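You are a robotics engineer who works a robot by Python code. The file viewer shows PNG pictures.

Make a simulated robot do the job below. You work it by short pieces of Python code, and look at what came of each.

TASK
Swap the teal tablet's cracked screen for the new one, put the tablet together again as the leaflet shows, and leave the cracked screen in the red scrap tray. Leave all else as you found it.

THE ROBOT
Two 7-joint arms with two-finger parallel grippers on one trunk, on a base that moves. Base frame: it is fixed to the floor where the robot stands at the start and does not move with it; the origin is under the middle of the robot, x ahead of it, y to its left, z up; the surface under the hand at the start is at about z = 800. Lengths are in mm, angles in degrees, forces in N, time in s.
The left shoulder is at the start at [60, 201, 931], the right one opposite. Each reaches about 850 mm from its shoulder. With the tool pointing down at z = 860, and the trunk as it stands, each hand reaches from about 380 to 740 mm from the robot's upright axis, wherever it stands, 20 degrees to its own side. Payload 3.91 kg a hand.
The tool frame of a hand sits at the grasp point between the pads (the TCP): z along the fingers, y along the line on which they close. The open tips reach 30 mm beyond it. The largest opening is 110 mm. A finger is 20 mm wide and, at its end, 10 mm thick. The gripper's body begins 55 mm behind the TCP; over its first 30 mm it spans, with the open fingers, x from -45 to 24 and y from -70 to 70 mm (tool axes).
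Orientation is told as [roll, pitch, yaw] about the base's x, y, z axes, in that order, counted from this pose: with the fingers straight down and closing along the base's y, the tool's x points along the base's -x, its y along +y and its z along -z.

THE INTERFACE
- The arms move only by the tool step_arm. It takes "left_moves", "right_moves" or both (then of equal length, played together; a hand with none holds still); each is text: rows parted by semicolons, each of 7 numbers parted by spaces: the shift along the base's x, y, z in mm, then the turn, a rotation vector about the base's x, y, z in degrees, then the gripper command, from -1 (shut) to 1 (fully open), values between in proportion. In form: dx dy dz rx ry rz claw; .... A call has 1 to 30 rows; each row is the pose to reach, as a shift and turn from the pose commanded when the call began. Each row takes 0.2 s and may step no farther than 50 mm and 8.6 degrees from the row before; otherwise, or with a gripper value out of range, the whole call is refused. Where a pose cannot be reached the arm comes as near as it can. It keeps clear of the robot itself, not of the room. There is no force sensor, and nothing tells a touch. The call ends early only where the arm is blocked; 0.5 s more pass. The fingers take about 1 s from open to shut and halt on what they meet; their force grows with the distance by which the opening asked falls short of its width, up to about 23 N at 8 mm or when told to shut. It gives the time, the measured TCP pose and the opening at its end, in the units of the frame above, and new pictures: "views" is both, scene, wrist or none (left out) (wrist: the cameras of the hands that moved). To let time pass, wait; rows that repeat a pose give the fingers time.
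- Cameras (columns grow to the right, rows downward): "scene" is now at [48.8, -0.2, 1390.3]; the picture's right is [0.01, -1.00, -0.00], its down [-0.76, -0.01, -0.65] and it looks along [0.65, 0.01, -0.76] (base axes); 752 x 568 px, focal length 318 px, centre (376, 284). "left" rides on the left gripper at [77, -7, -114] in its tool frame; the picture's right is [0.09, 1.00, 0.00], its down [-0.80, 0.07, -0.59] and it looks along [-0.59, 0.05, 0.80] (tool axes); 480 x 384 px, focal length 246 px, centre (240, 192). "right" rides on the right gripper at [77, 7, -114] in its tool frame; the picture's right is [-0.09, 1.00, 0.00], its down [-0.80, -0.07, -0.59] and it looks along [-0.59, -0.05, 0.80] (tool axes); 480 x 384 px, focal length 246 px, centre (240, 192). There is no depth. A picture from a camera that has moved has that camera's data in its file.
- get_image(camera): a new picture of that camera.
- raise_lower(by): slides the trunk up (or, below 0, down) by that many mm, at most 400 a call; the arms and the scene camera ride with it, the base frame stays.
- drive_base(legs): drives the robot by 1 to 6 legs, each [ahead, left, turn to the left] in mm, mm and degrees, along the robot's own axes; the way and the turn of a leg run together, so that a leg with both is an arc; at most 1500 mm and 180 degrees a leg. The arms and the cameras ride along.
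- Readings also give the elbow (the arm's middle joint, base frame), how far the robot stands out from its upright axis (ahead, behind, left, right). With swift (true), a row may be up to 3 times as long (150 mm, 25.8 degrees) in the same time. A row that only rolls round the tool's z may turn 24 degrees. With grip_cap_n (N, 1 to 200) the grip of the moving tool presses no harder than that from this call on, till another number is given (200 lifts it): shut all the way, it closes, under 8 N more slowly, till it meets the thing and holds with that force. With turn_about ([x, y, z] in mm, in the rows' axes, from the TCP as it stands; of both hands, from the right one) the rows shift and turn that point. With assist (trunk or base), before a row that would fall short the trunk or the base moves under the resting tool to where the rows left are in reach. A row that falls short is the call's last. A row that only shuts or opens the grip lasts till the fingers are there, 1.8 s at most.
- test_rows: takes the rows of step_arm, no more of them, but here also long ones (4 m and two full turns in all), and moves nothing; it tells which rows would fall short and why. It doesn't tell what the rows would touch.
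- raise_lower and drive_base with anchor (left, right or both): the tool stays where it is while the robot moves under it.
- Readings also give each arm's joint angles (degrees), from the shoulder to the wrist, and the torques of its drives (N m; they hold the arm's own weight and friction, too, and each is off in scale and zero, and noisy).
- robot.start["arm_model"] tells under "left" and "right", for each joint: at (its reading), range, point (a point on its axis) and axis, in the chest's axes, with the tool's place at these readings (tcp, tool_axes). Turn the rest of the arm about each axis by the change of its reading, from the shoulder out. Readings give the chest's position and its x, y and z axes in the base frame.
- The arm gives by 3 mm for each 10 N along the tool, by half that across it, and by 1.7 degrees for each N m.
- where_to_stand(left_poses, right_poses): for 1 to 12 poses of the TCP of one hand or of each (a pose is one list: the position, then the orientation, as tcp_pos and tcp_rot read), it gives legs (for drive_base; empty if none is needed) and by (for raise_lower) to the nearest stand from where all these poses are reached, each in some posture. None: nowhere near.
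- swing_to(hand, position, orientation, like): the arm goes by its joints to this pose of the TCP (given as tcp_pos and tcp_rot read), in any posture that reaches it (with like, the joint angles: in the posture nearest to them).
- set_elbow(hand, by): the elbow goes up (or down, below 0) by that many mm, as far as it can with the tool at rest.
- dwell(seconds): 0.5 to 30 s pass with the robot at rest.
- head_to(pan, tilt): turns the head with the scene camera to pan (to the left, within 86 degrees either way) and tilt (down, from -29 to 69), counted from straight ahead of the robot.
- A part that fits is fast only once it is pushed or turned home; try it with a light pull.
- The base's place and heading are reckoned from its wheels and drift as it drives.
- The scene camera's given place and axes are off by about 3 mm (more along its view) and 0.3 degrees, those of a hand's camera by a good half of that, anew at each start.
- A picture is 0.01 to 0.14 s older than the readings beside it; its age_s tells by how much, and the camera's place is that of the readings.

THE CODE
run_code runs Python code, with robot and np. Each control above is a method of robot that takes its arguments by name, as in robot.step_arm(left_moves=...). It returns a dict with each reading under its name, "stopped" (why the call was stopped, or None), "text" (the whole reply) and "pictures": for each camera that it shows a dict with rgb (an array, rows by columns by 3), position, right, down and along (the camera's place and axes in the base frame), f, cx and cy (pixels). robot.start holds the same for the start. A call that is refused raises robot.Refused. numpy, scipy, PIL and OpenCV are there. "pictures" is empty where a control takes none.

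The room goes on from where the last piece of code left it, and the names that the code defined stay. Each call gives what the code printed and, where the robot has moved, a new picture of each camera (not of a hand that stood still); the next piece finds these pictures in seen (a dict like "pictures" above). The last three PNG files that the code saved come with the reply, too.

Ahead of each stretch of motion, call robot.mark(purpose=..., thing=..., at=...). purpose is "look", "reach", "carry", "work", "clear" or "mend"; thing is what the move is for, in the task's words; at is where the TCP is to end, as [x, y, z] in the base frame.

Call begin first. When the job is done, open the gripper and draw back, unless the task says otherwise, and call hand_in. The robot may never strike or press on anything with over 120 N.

Request:
begin()

```text
The code runs in /workdir/runs/start0.
t: 0.0
left_tcp_pos: [307.1, -17.5, 974.7]
left_tcp_rot: [0.0, 0.0, 0.0]
left_width: 110.2
left_joint angles: [-53.3, 19.6, -4.7, 101.1, -11.9, 74.9, 53.4]
left_joint torques: [-2.24, -6.86, 1.0, -6.26, 0.01, 0.0, -0.01]
left_elbow: [127.0, 224.8, 1261.1]
right_tcp_pos: [307.3, -384.0, 1012.5]
right_tcp_rot: [0.1, -0.1, -0.1]
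right_width: 109.9
right_joint angles: [17.8, -9.4, 1.4, 99.6, -19.1, 84.2, -15.3]
right_joint torques: [-1.1, -4.88, 1.97, -6.01, -0.04, 0.0, -0.03]
right_elbow: [4.5, -299.2, 1250.6]
trunk travel left (down, up): [-375.0, 215.0]
robot x, y, heading: [-1.4, 0.7, 0.1]
stands out: [361.0, 287.0, 297.0, 453.0]
chest position: [0.6, -1.1, 931.7]
chest axes: [[1.0, 0.0, -0.0009], [0.0, 1.0, 0.0008], [0.0009, -0.0008, 1.0]]
head pan, tilt: [0.6, 49.4]
at 0 s; pictures: scene, right, left
```

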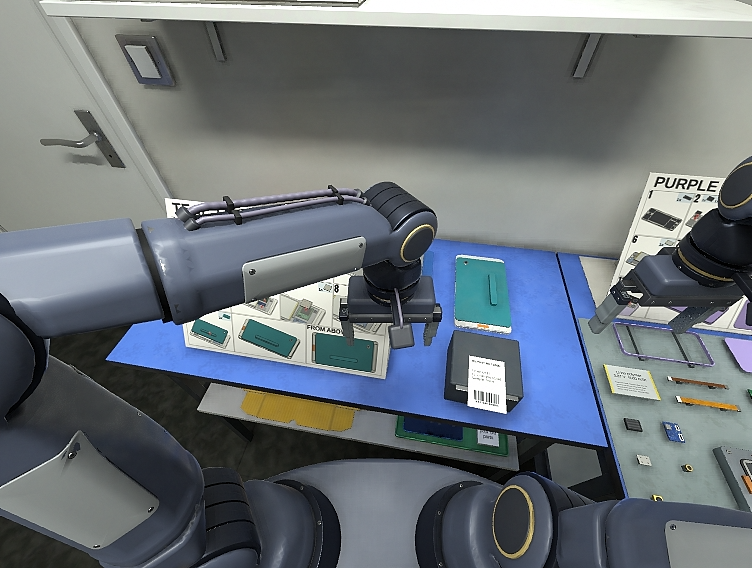

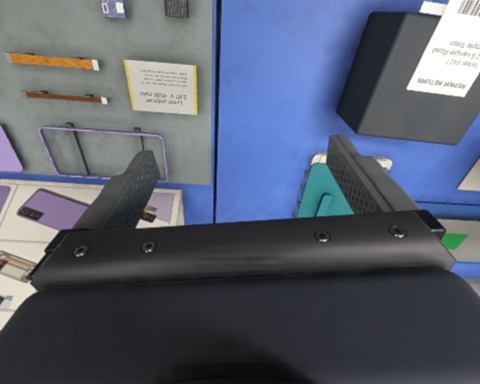

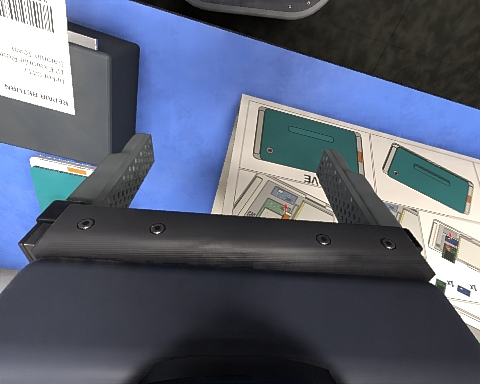

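```python
import json
from PIL import Image
print(robot.start.keys())
print(robot.start['arm_model'])
for k,v in robot.start['pictures'].items():
    print(k,{a:b for a,b in v.items() if a!='rgb'})
def crop(p,box,name,s=4):
    im=Image.fromarray(np.asarray(p['rgb']).astype(np.uint8)).crop(box)
    im=im.resize((int(im.width*s),int(im.height*s)),Image.LANCZOS); im.save(name)
P=robot.start['pictures']
crop(P['scene'],(150,180,560,480),'a.png',3.5)
crop(P['scene'],(540,150,752,520),'b.png',3.5)
```

```text
dict_keys(['stopped', 'text', 't', 'left_tcp_pos', 'left_tcp_rot', 'left_width', 'left_joint angles', 'left_joint torques', 'left_elbow', 'right_tcp_pos', 'right_tcp_rot', 'right_width', 'right_joint angles', 'right_joint torques', 'right_elbow', 'trunk travel left (down, up)', 'robot x, y, heading', 'stands out', 'chest position', 'chest axes', 'head pan, tilt', 'pictures', 'arm_model'])
{'left': {'at': [-53.34, 19.58, -4.7, 101.13, -11.93, 74.9, 53.42], 'range': [[-129.0, 129.0], [-84.0, 118.0], [-147.0, 147.0], [2.0, 152.0], [-164.0, 164.0], [-115.0, 115.0], [-172.0, 172.0]], 'point': [[59.3, 146.8, -151.0], [59.2, 202.1, 0.1], [79.3, 209.4, 99.2], [126.5, 226.2, 330.5], [184.0, 148.8, 304.7], [306.3, -15.7, 249.8], [306.4, -15.8, 179.8]], 'axis': [[-0.0009, 0.3436, 0.9391], [0.8024, 0.5607, -0.2044], [-0.1992, -0.0713, -0.9774], [0.7536, 0.6264, -0.1993], [-0.5762, 0.7754, 0.2584], [0.8027, 0.5963, 0.0005], [-0.0017, 0.0015, 1.0]], 'slides': [False, False, False, False, False, False, False], 'tcp': [306.6, -16.0, 44.8], 'tool_axes': [[-1.0, -0.0004, -0.0017], [-0.0004, 1.0, -0.0015], [0.0017, -0.0015, -1.0]]}, 'right': {'at': [17.75, -9.4, 1.43, 99.62, -19.06, 84.25, -15.33], 'range': [[-129.0, 129.0], [-84.0, 118.0], [-147.0, 147.0], [2.0, 152.0], [-164.0, 164.0],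 [-115.0, 115.0], [-172.0, 172.0]], 'point': [[59.3, -145.6, -150.8], [59.2, -200.7, 0.4], [43.3, -230.2, 96.1], [6.3, -299.0, 319.5], [102.1, -325.2, 309.6], [305.7, -381.0, 288.6], [305.8, -381.1, 218.6]], 'axis': [[0.0009, 0.3422, -0.9396], [0.3046, 0.8949, 0.3262], [-0.1564, -0.2908, 0.9439], [0.281, 0.9031, 0.3248], [0.9597, -0.263, -0.099], [0.2643, 0.9644, -0.0002], [0.0011, -0.0005, -1.0]], 'slides': [False, False, False, False, False, False, False], 'tcp': [306.0, -381.1, 83.6], 'tool_axes': [[-1.0, 0.0, -0.0011], [0.0, 1.0, -0.0005], [0.0011, -0.0005, -1.0]]}}
scene {'position': array([ 4.8800e+01, -2.0000e-01,  1.3903e+03]), 'right': array([ 1.110e-02, -9.999e-01, -8.000e-04]), 'down': array([-0.7593, -0.0079, -0.6507]), 'along': array([ 0.6506,  0.0078, -0.7593]), 'f': 318.5, 'cx': 376.0, 'cy': 284.0, 'age_s': 0.116}
right {'position': array([ 231.1, -377.2, 1127.3]), 'right': array([0.0889, 0.996 , 0.0034]), 'down': array([ 0.8007, -0.0734,  0.5945]), 'along': array([ 0.5924, -0.0501, -0.8041]), 'f': 245.8, 'cx': 240.0, 'cy': 192.0, 'age_s': 0.101}
left {'position': array([ 231.9,  -24.2, 1089. ]), 'right': array([-8.780e-02,  9.962e-01,  1.000e-04]), 'down': array([0.8014, 0.0707, 0.5939]), 'along': array([ 0.5917,  0.0522, -0.8045]), 'f': 245.8, 'cx': 240.0, 'cy': 192.0, 'age_s': 0.119}
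at 0 s; pictures: a.png, b.png
```

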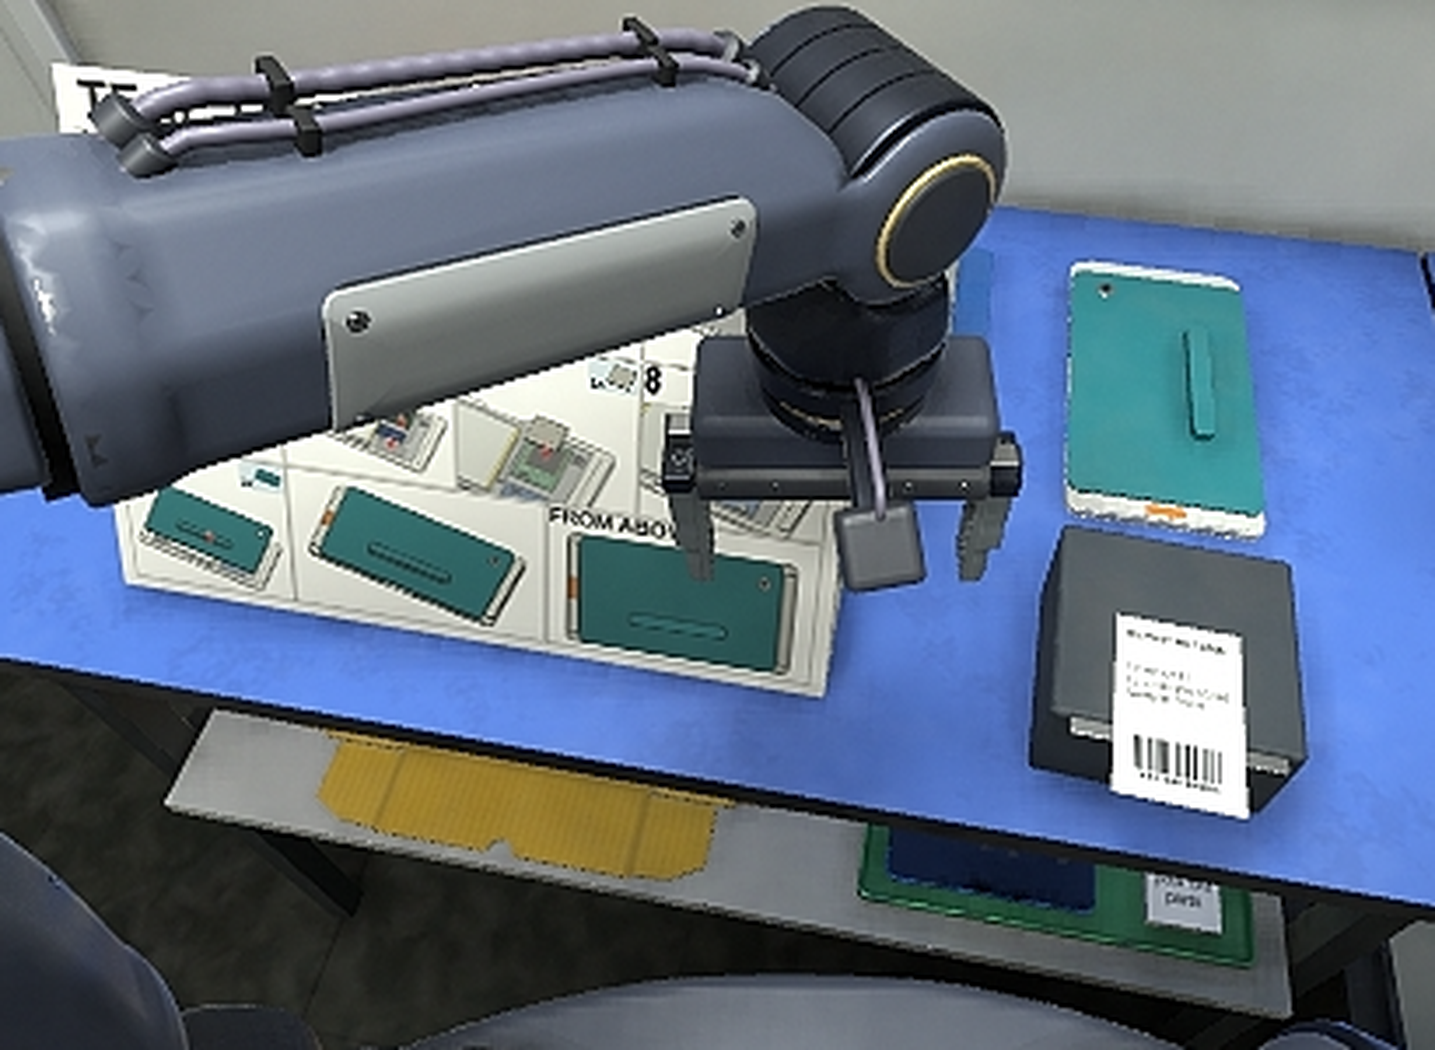

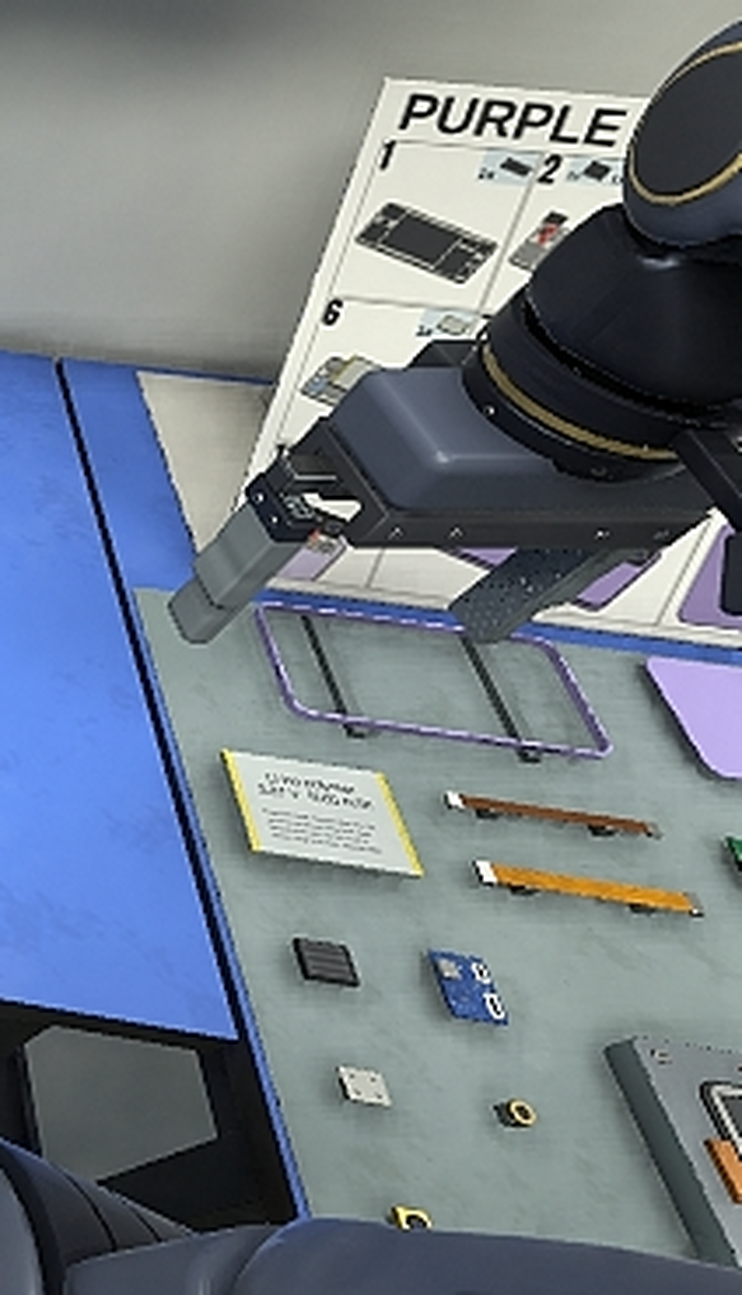

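```python
from scipy.spatial.transform import Rotation as R
def ray(p,u,v):
    d=np.array(p['along'])+np.array(p['right'])*(u-p['cx'])/p['f']+np.array(p['down'])*(v-p['cy'])/p['f']
    return np.array(p['position']),d/np.linalg.norm(d)
def bp(p,u,v,z):
    o,d=ray(p,u,v); return o+d*(z-o[2])/d[2]
def proj(p,X):
    d=np.array(X,float)-np.array(p['position'])
    w=d@np.array(p['along'])
    return np.stack([p['cx']+p['f']*(d@np.array(p['right']))/w,p['cy']+p['f']*(d@np.array(p['down']))/w],-1)
np.set_printoptions(precision=1,suppress=True,linewidth=160)
S=P['scene']
for n,(u,v) in dict(benchFL=(106,359),benchFR=(607,447),benchBR=(558,253),leafL=(186,346),leafR=(386,379),tabTL=(456,256),tabTR=(503,259),tabBL=(455,327),tabBR=(511,333),boxFL=(444,399)).items():
    print(n,bp(S,u,v,800))
for z in (900,1000,1050): print(bp(S,165,198,z))
print(robot.test_rows(left_moves="-60 380 40 0 0 0 1")['text'])
```

```text
benchFL [348.1 552.4 800. ]
benchFR [ 194.7 -389.9  800. ]
benchBR [ 668.3 -477.2  800. ]
leafL [379.6 401.6 800. ]
leafR [311.6 -16.3 800. ]
tabTL [ 654.1 -204.2  800. ]
tabTR [ 644.2 -325.4  800. ]
tabBL [ 432.5 -168.3  800. ]
tabBR [ 418.5 -286.7  800. ]
boxFL [ 273.7 -124.   800. ]
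[762.1 565.2 900. ]
[ 616.6  449.9 1000. ]
[ 543.9  392.2 1050. ]
every row is in reach
at 0 s; pictures: scene
```

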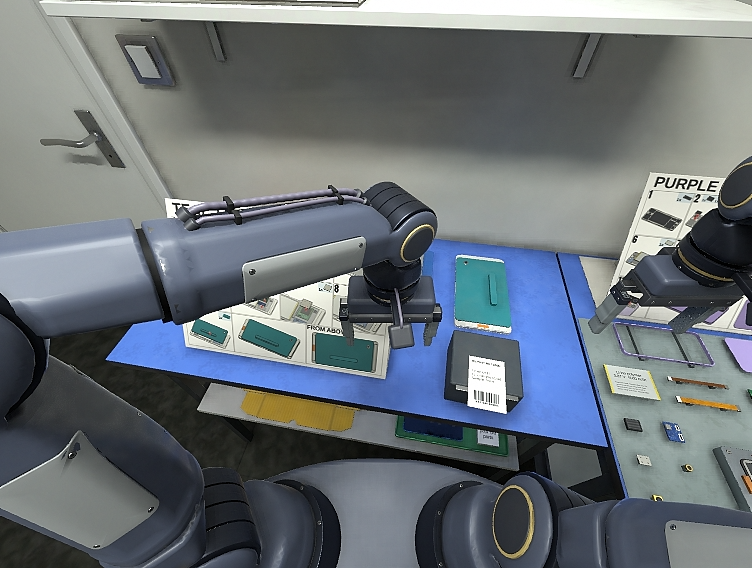

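```python
R0=np.array([[-1,0,0],[0,1,0],[0,0,-1.]])
def rpy2R(r): return R.from_euler('xyz',r,degrees=True)   # relative to fingers-down pose
CMD={h:dict(p=np.array(robot.start[h+'_tcp_pos'],float),r=rpy2R(robot.start[h+'_tcp_rot']),g=1.0) for h in('left','right')}
LAST=robot.start
def g_of(w): return float(np.clip(w/55.0-1,-1,1))
def plan(h,wps,step=40,astep=7.0,ease=True):
    """wps: list of (pos, rpy or Rotation or None, g or None[, nrows])"""
    c=CMD[h]; p,r,g=c['p'].copy(),c['r'],c['g']; out=[]
    for w in wps:
        p1=p if w[0] is None else np.array(w[0],float)
        r1=r if len(w)<2 or w[1] is None else (w[1] if isinstance(w[1],R) else rpy2R(w[1]))
        g1=g if len(w)<3 or w[2] is None else w[2]
        rv=(r1*r.inv()).as_rotvec()
        n=max(1,int(np.ceil(np.linalg.norm(p1-p)/step-1e-6)),int(np.ceil(np.degrees(np.linalg.norm(rv))/astep-1e-6)))
        if len(w)>3: n=max(n,w[3])
        for i in range(1,n+1):
            s=i/n
            out.append((p+(p1-p)*s,R.from_rotvec(rv*s)*r,g+(g1-g)*s))
        p,r,g=p1,r1,g1
    return out
def rows_txt(h,seq):
    c=CMD[h]
    return '; '.join(' '.join('%.2f'%x for x in list(p-c['p'])+list((r*c['r'].inv()).as_rotvec(degrees=True)))+' %.4f'%g for p,r,g in seq)
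def show(r,hs=('left','right')):
    for h in hs: print(h,r[h+'_tcp_pos'],r[h+'_tcp_rot'],'w',r[h+'_width'],'q',r[h+'_joint angles'],'tq',r[h+'_joint torques'])
    print('t',r['t'],'stopped',r['stopped'],'chest',r['chest position'])
def run(h,seq,views='none',quiet=False,**kw):
    global LAST
    for i in range(0,len(seq),30):
        s=seq[i:i+30]
        r=robot.step_arm(**{h+'_moves':rows_txt(h,s)},views=views,**kw)
        LAST=r
        if r['stopped']:
            print('STOPPED',r['text'])
            CMD[h]=dict(p=np.array(r[h+'_tcp_pos'],float),r=rpy2R(r[h+'_tcp_rot']),g=s[-1][2]); return r
        CMD[h]=dict(p=s[-1][0].copy(),r=s[-1][1],g=s[-1][2])
    if not quiet: show(r,(h,))
    return r
def mv(h,wps,step=40,astep=7.0,**kw): return run(h,plan(h,wps,step,astep),**kw)
def test(h,wps):
    seq=plan(h,wps,step=1e4,astep=60)
    return robot.test_rows(**{h+'_moves':rows_txt(h,seq)})['text']
robot.mark(purpose='look',thing='the leaflet of the teal tablet',at=[230,420,1000])
r=mv('left',[([230,420,1000],None,None)],step=45)
print(r['text'])
```

```text
left [229.5, 420.6, 1004.0] [0.0, 0.0, 0.0] w 110.2 q [-34.2, -29.9, -38.4, 105.9, -38.4, 96.5, -5.4] tq [0.37, 5.6, 3.69, -4.9, 0.06, -0.08, 0.04]
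t 3.2 stopped None chest [-0.4, 0.0, 929.7]
t: 3.2
left_tcp_pos: [229.5, 420.6, 1004.0]
left_tcp_rot: [0.0, 0.0, 0.0]
left_width: 110.2
left_joint angles: [-34.2, -29.9, -38.4, 105.9, -38.4, 96.5, -5.4]
left_joint torques: [0.37, 5.6, 3.69, -4.9, 0.06, -0.08, 0.04]
left_elbow: [-78.3, 393.4, 1173.9]
right_tcp_pos: [308.0, -382.6, 1014.7]
right_tcp_rot: [0.0, 0.0, -0.1]
right_width: 109.9
right_joint angles: [17.7, -9.4, 1.5, 99.5, -19.0, 84.5, -15.3]
right_joint torques: [-1.28, -4.67, 1.98, -6.09, -0.03, 0.0, -0.04]
right_elbow: [4.9, -299.8, 1246.1]
left joints allow a turn about the tool's z of: [180.0, -200.0]
trunk travel left (down, up): [-375.0, 215.0]
robot x, y, heading: [-1.4, 0.7, 0.1]
stands out: [353.0, 287.0, 491.0, 451.0]
chest position: [-0.4, 0.0, 929.7]
chest axes: [[1.0, 0.0, -0.0004], [0.0, 1.0, -0.0003], [0.0004, 0.0003, 1.0]]
head pan, tilt: [0.6, 49.4]
at 3 s; pictures: scene, left
```

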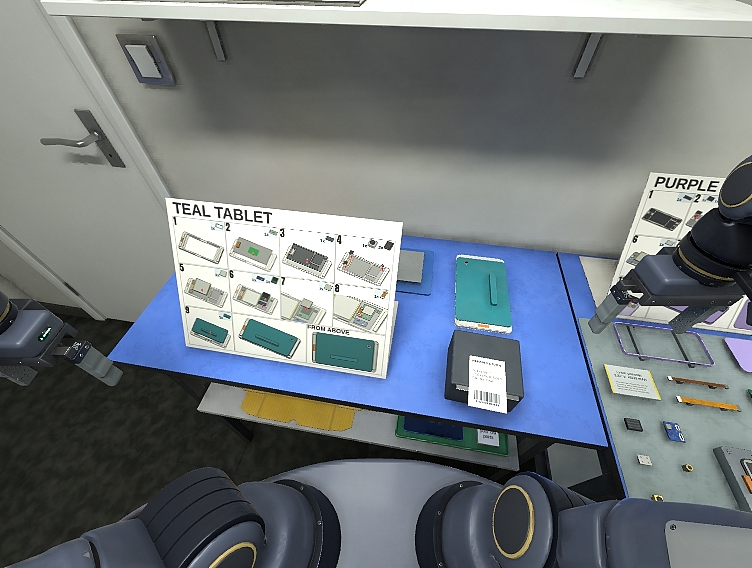

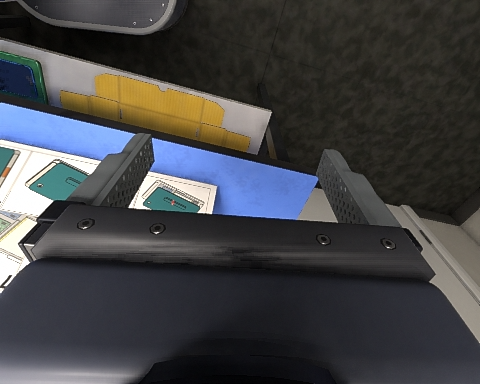

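```python
import cv2
def gi(cam): 
    r=robot.get_image(camera=cam); return r['pictures'][cam]
def avg(cam,n=6):
    ps=[gi(cam) for _ in range(n)]
    p=dict(ps[-1]); p['rgb']=np.mean([q['rgb'].astype(float) for q in ps],0); return p
S=avg('scene')
crop(S,(160,190,410,385),'a.png',6)
crop(S,(380,230,540,420),'b.png',6)
```

```text
at 3 s; pictures: a.png, b.png
```

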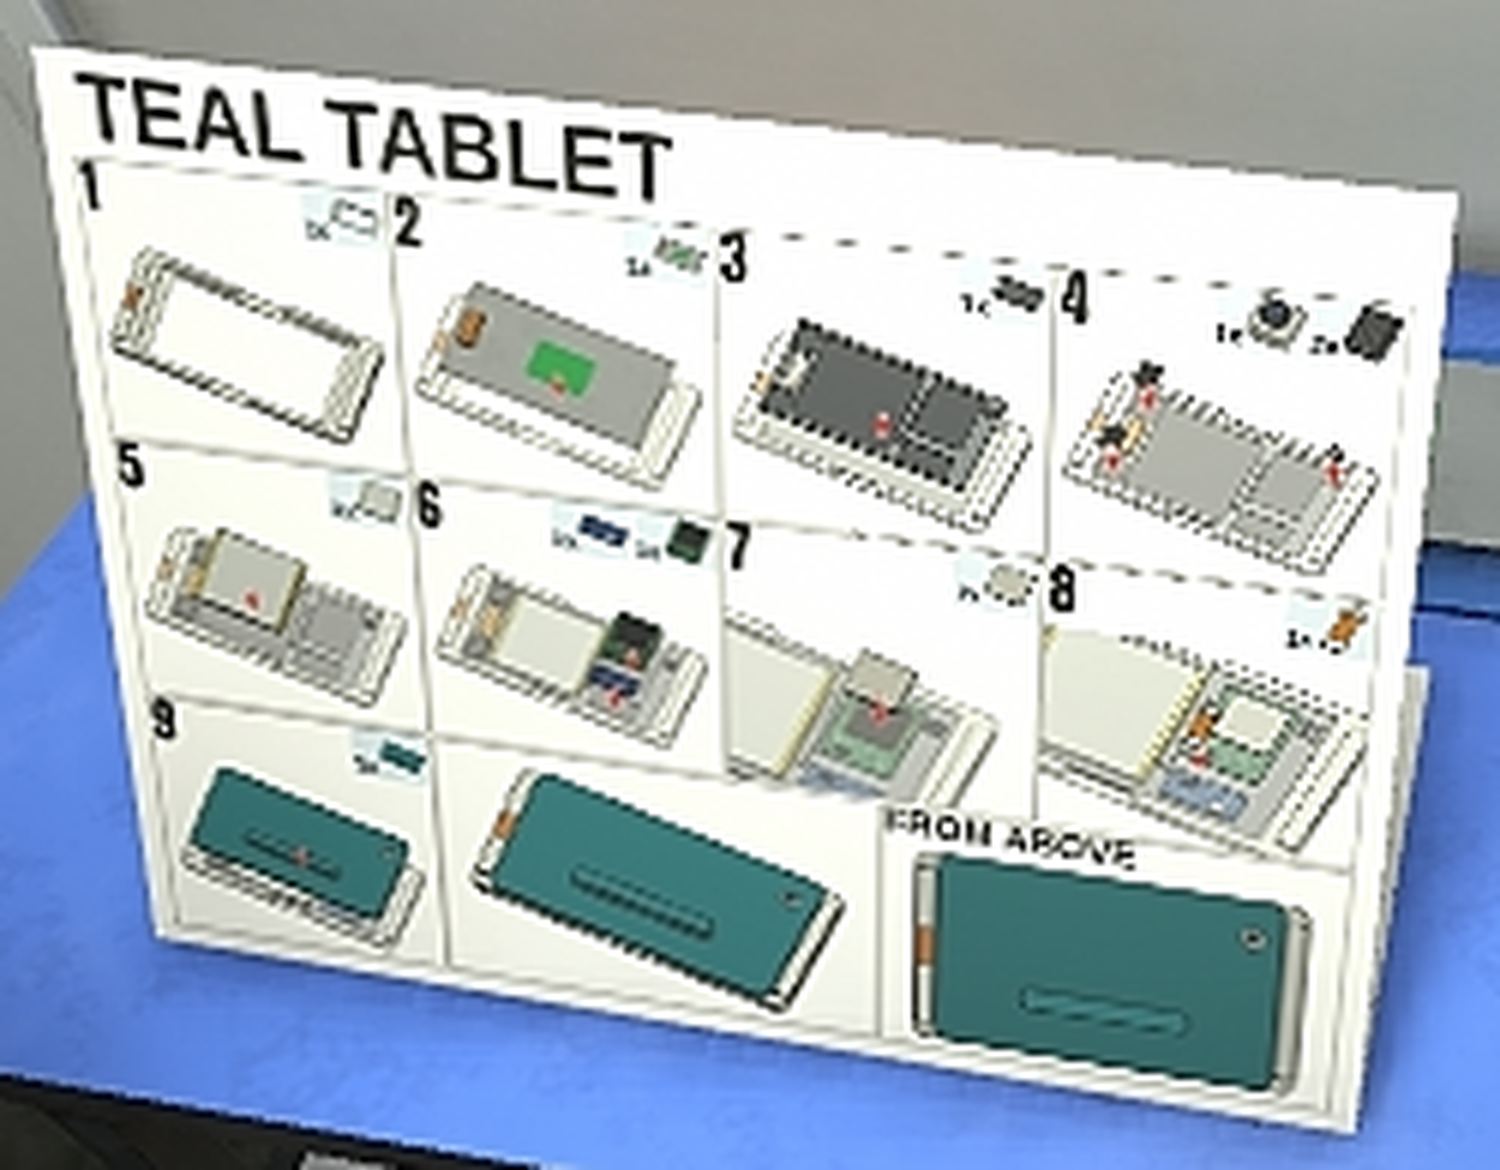

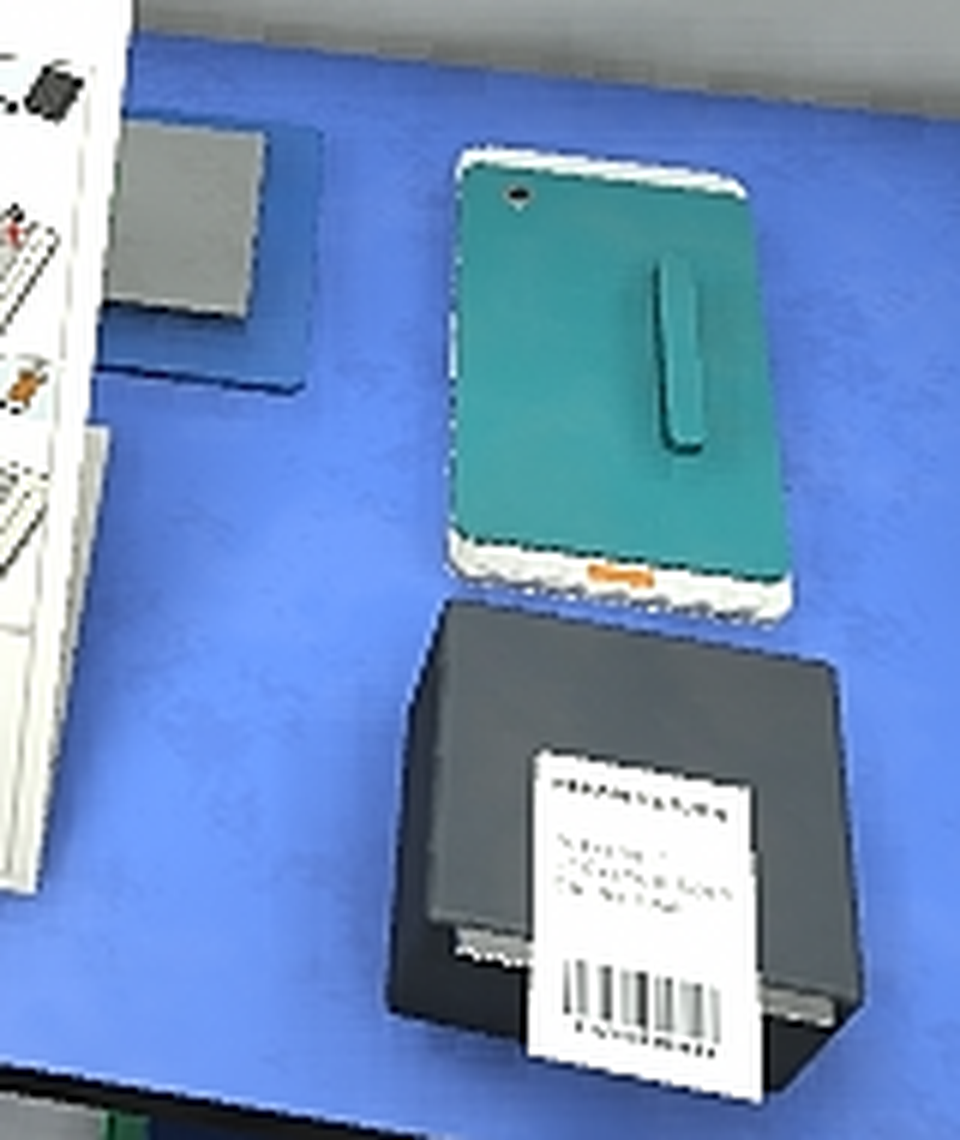

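```python
S0=S
robot.mark(purpose='look',thing='the red scrap tray and the new screen',at=[308,-383,1014])
r=robot.head_to(pan=-60,tilt=40)
S1=r['pictures']['scene']
print(r['head pan, tilt'])
```

```text
[-60.0, 40.1]
at 5 s; pictures: scene
```

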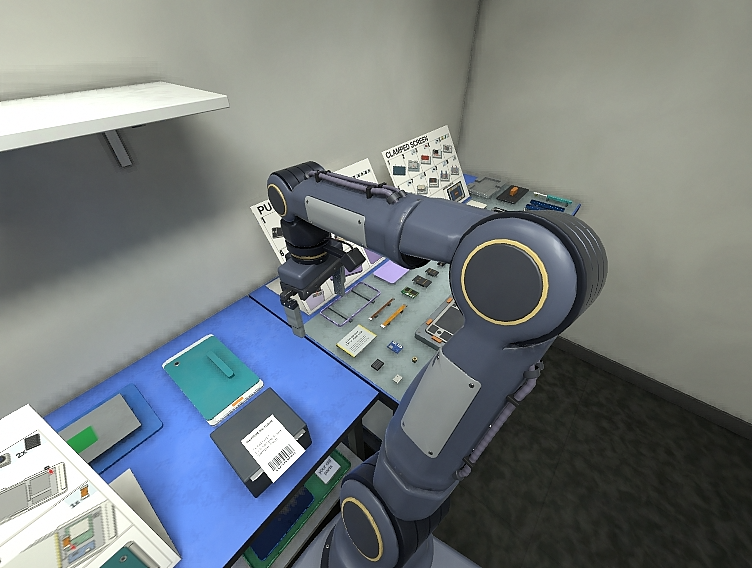

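```python
print({a:b for a,b in S1.items() if a!='rgb'})
crop(S1,(0,320,340,568),'a.png',4)
r=robot.head_to(pan=50,tilt=40)
S2=r['pictures']['scene']
print({a:b for a,b in S2.items() if a!='rgb'})
```

```text
{'position': array([  12.9,  -73.3, 1402.9]), 'right': array([-0.9, -0.5,  0. ]), 'down': array([-0.3,  0.6, -0.8]), 'along': array([ 0.4, -0.7, -0.6]), 'f': 318.5, 'cx': 376.0, 'cy': 284.0, 'age_s': 0.114}
{'position': array([  25.3,   65.3, 1402.9]), 'right': array([ 0.8, -0.6, -0. ]), 'down': array([-0.4, -0.5, -0.8]), 'along': array([ 0.5,  0.6, -0.6]), 'f': 318.5, 'cx': 376.0, 'cy': 284.0, 'age_s': 0.129}
at 7 s; pictures: scene, a.png
```

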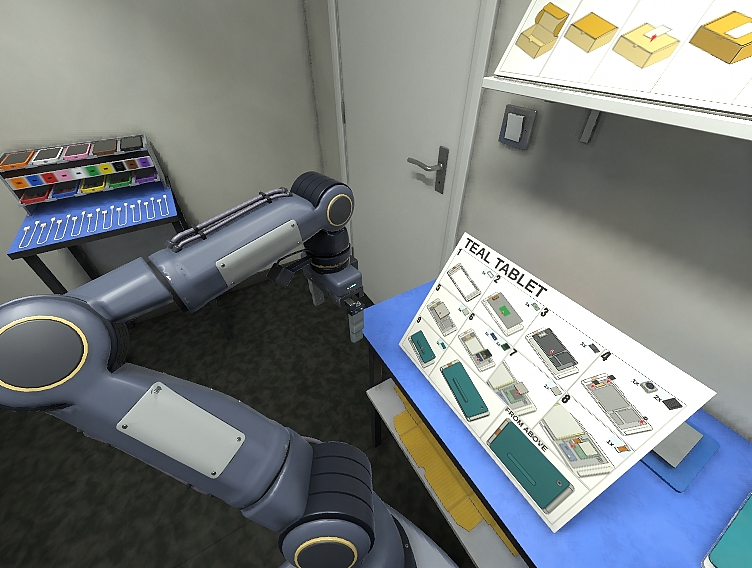

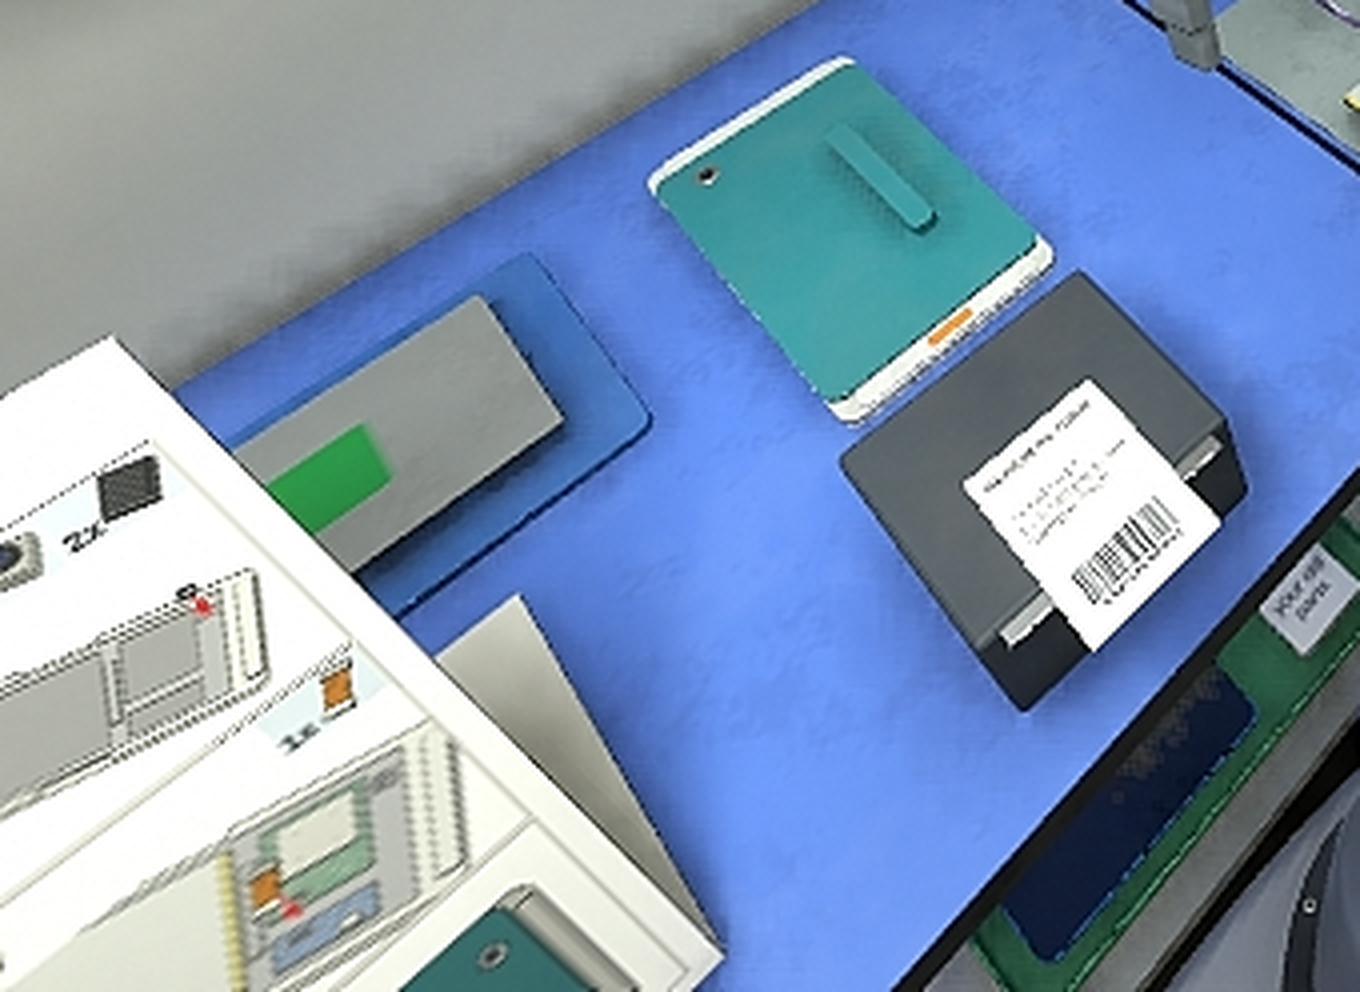

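```python
S2=avg('scene',4)
def tri(*obs):
    A=np.zeros((3,3));b=np.zeros(3)
    for p,u,v in obs:
        o,d=ray(p,u,v);M=np.eye(3)-np.outer(d,d);A+=M;b+=M@o
    X=np.linalg.solve(A,b)
    return X,[np.round(proj(p,X)-[u,v],1).tolist() for p,u,v in obs]
print('leaf TR',tri((S0,402.8,222.3),(S1,28,404.3),(S2,717,391)))
print('leaf TL',tri((S0,165.4,197.6),(S2,465,232.5)))
print('leaf BR',tri((S0,386,378.8),(S2,553.5,532.5)))
print('leaf BL',tri((S0,186,346.3),(S2,399,345)))
print('shelf L',tri((S0,51,13),(S2,484,87)))
def rect(p,quad,W,H,name):
    M=cv2.getPerspectiveTransform(np.float32(quad)-0.5,np.float32([[0,0],[W,0],[W,H],[0,H]]))
    im=cv2.warpPerspective(np.asarray(p['rgb']).astype(np.float32),M,(W,H),flags=cv2.INTER_LANCZOS4)
    Image.fromarray(np.clip(im,0,255).astype(np.uint8)).save(name)
rect(S2,[(465,232.5),(717,391),(553.5,532.5),(399,345)],1680,1190,'a.png')
crop(S2,(0,120,200,270),'b.png',5)
```

```text
leaf TR (array([ 469.5,  -38.2, 1055.6]), [[-0.2, 0.2], [-3.2, -2.9], [-2.3, 3.1]])
leaf TL (array([ 533.9,  384. , 1058.7]), [[-0.2, -1.0], [-0.3, 0.8]])
leaf BR (array([325.3, -15.7, 773.1]), [[-0.2, -0.9], [-0.3, 1.2]])
leaf BL (array([379.3, 401.6, 801.8]), [[-0.1, -0.9], [-0.4, 0.8]])
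shelf L (array([ 619.1,  460.4, 1300.3]), [[-0.7, -1.6], [-0.4, 1.1]])
at 7 s; pictures: a.png, b.png
```

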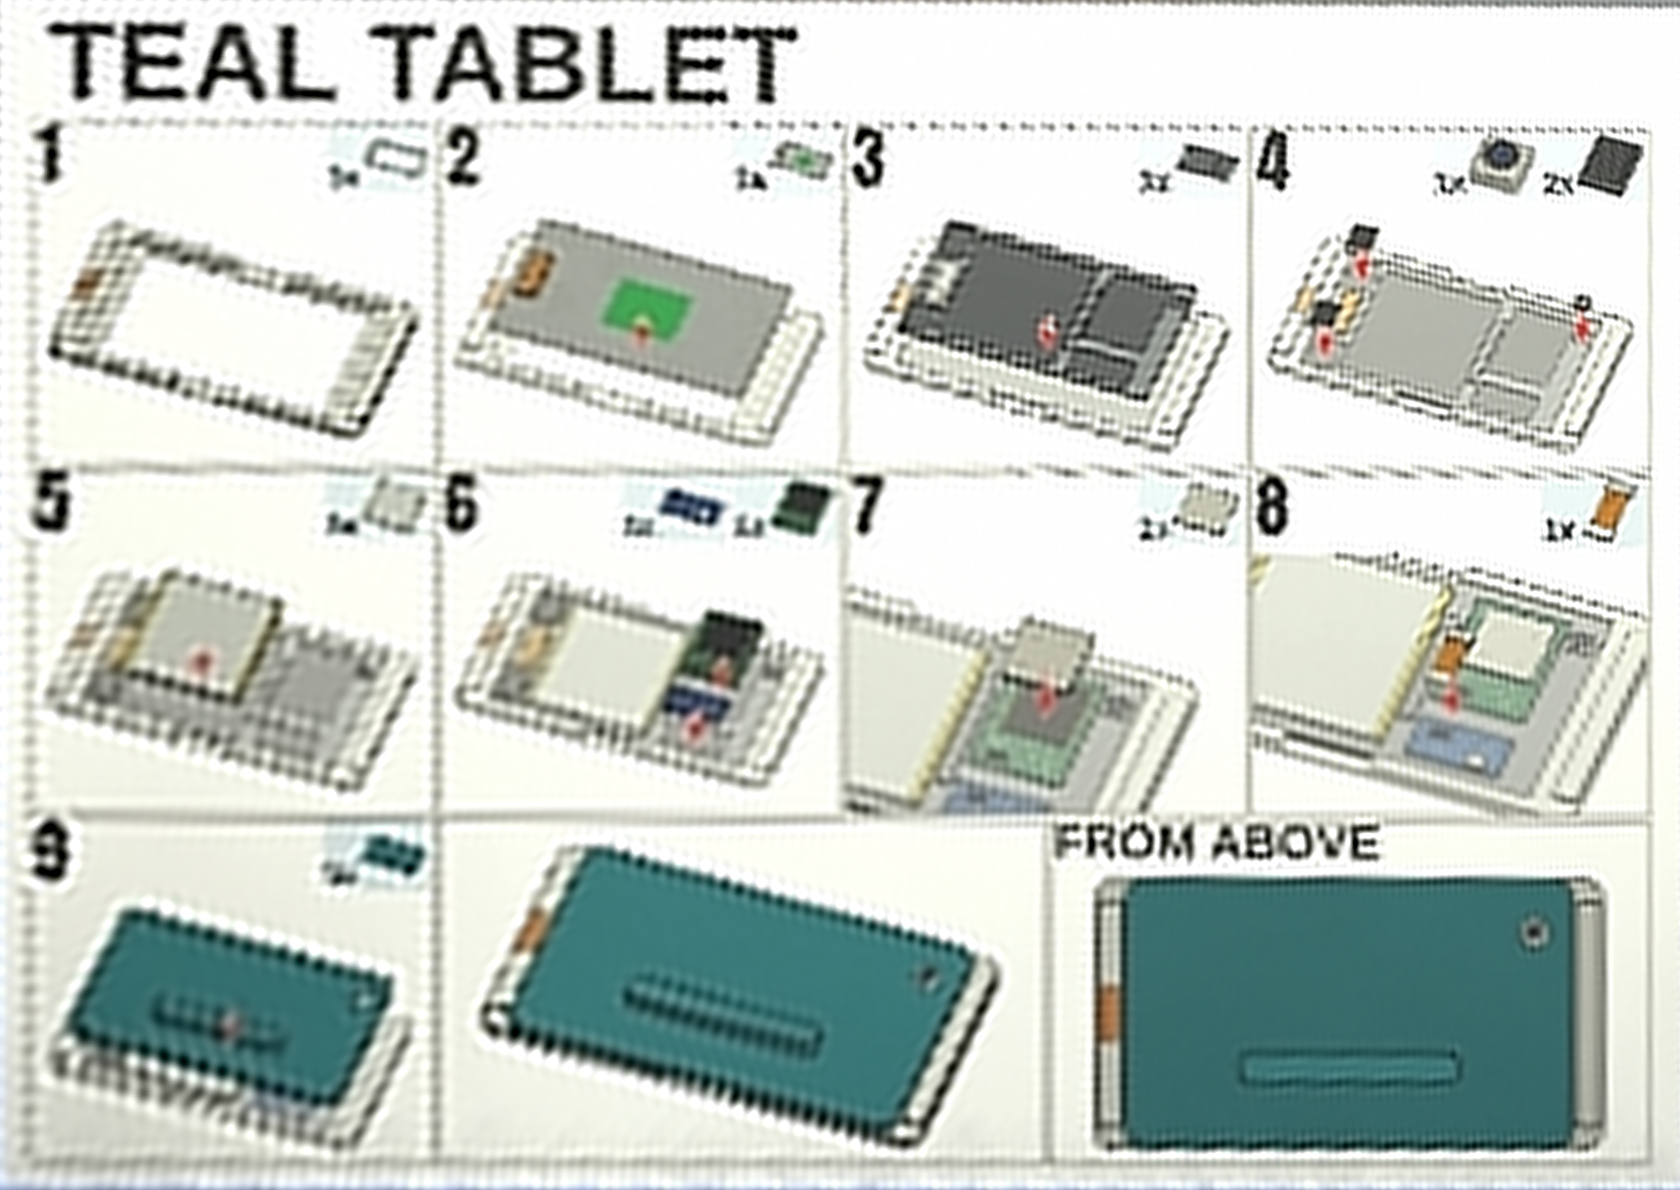

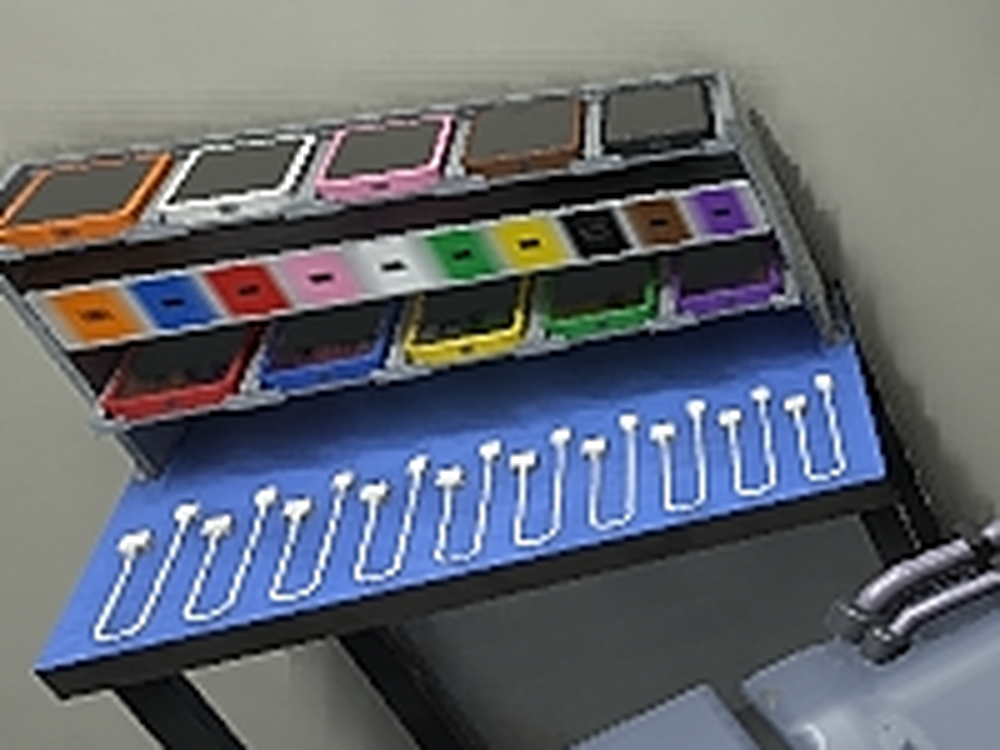

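```python
np.set_printoptions(precision=2,suppress=True,linewidth=160)
TH=np.radians(-9.2); RB=R.from_euler('z',TH)
def B2W(X): return RB.apply(np.array(X,float))
def W2B(X): return RB.inv().apply(np.array(X,float))
def t2(n,a,b):
    X,e=tri((S0,380+a[0]/6,230+a[1]/6),(S1,b[0]/4,320+b[1]/4)); print(n,X,W2B(X),e)
t2('lens',(518,193),(707,175))
t2('orange',(621,575),(950,327))
t2('scr far',(267,130),(480,293))
t2('scr near',(246,316),(565,418))
t2('prn',(447,600),(840,461))
t2('prn2',(835,665),(1081,270))
for n,a,z in [('scr far',(267,130),815),('scr near',(246,316),815),('pad far',(323,128),804),('pad near',(304,387),804),('lens',(518,193),815),('orange',(621,575),812),('ribfar',(676,255),825),('ribnear',(685,445),825),('prnBL',(447,600),870),('prnBR',(835,665),870),('prnFLfoot',(388,1010),800)]:
    print(n,W2B(bp(S0,380+a[0]/6,230+a[1]/6,z)))
AM=robot.start['arm_model']
def fk(h,q,chest):
    m=AM[h]; Rt=np.eye(3); t=np.zeros(3); pts=[]
    for i in range(7):
        a=np.array(m['axis'][i]); p=np.array(m['point'][i])
        pts.append(Rt@p+t)
        Ri=R.from_rotvec(a/np.linalg.norm(a)*np.radians(q[i]-m['at'][i])).as_matrix()
        t=Rt@(p-Ri@p)+t; Rt=Rt@Ri
    pts.append(Rt@np.array(m['tcp'])+t)
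    return np.array(pts)+np.array(chest), Rt@np.array(m['tool_axes']).T
for h in ('left','right'):
    print(fk(h,LAST[h+'_joint angles'],LAST['chest position'])[0][[3,5,7]],LAST[h+'_elbow'],LAST[h+'_tcp_pos'])
print(test('right',[(B2W([540,-165,930]),[0,0,-9.2],None)]))
print(test('left',[(B2W([455,-150,900]),[0,0,-99.2],None)]))
```

```text
lens [ 634.24 -228.35  791.93] [ 662.59 -124.01  791.93] [[-0.2, 1.3], [-0.9, -1.2]]
orange [ 436.92 -231.77  793.22] [ 468.35 -158.93  793.22] [[-0.2, 1.3], [-0.8, -1.2]]
scr far [ 661.75 -120.39  801.03] [672.48 -13.04 801.03] [[-0.2, 1.7], [-1.4, -1.6]]
scr near [ 563.05 -104.1   791.92] [572.45 -12.74 791.92] [[-0.2, 1.1], [-0.8, -1.1]]
prn [ 387.4  -149.18  853.09] [406.27 -85.33 853.09] [[-0.3, 1.3], [-0.8, -1.3]]
prn2 [ 361.66 -267.54  857.1 ] [ 399.78 -206.27  857.1 ] [[-0.3, 1.5], [-0.9, -1.3]]
scr far [663.99 -12.48 815.  ]
scr near [555.58 -12.06 815.  ]
pad far [681.32 -37.23 804.  ]
pad near [532.29 -37.87 804.  ]
lens [ 643.7 -119.4  815. ]
orange [ 458.46 -154.28  812.  ]
ribfar [ 608.72 -179.33  825.  ]
ribnear [ 511.4  -176.49  825.  ]
prnBL [398.04 -82.81 870.  ]
prnBR [ 394.68 -201.92  870.  ]
prnFLfoot [290.84 -78.99 800.  ]
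[[ -80.82  391.8  1172.29]
 [ 227.79  421.31 1207.64]
 [ 227.82  421.21 1002.64]] [-78.3, 393.4, 1173.9] [229.5, 420.6, 1004.0]
[[   5.89 -299.04 1249.18]
 [ 305.47 -380.68 1219.11]
 [ 305.48 -380.5  1014.11]] [4.9, -299.8, 1246.1] [308.0, -382.6, 1014.7]
every row is in reach
every row is in reach
at 7 s; pictures: scene
```

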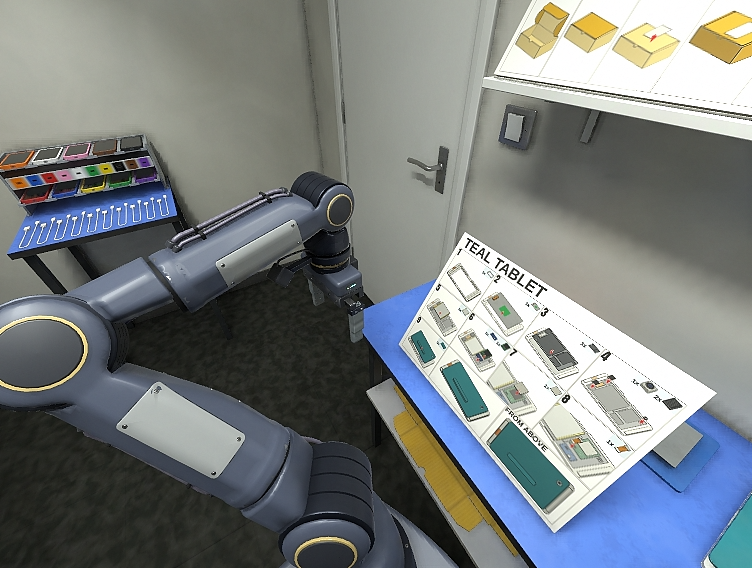

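```python
robot.mark(purpose='reach',thing="the teal tablet's back cover",at=list(B2W([545,-165,925])))
r=robot.head_to(pan=-20,tilt=50)
S3=avg('scene',4)
r=mv('right',[(B2W([545,-165,925]),[0,0,-9.2],None)],step=35)
print(r['right_elbow'],W2B(r['right_elbow']))
H1=avg('right',4)
crop(H1,(0,0,480,260),'a.png',3.3)
crop(S3,(250,200,520,420),'b.png',5)
```

```text
right [511.2, -247.9, 927.2] [0.0, -0.1, -9.2] w 109.9 q [3.2, 27.3, 9.5, 80.7, -25.2, 75.6, 21.5] tq [-3.91, -12.5, 2.49, -5.77, 0.06, 0.08, -0.06]
t 11.7 stopped None chest [-0.4, 0.1, 929.5]
[216.2, -315.3, 1208.5] [ 263.83 -276.68 1208.5 ]
at 12 s; pictures: scene, right, a.png, b.png
```

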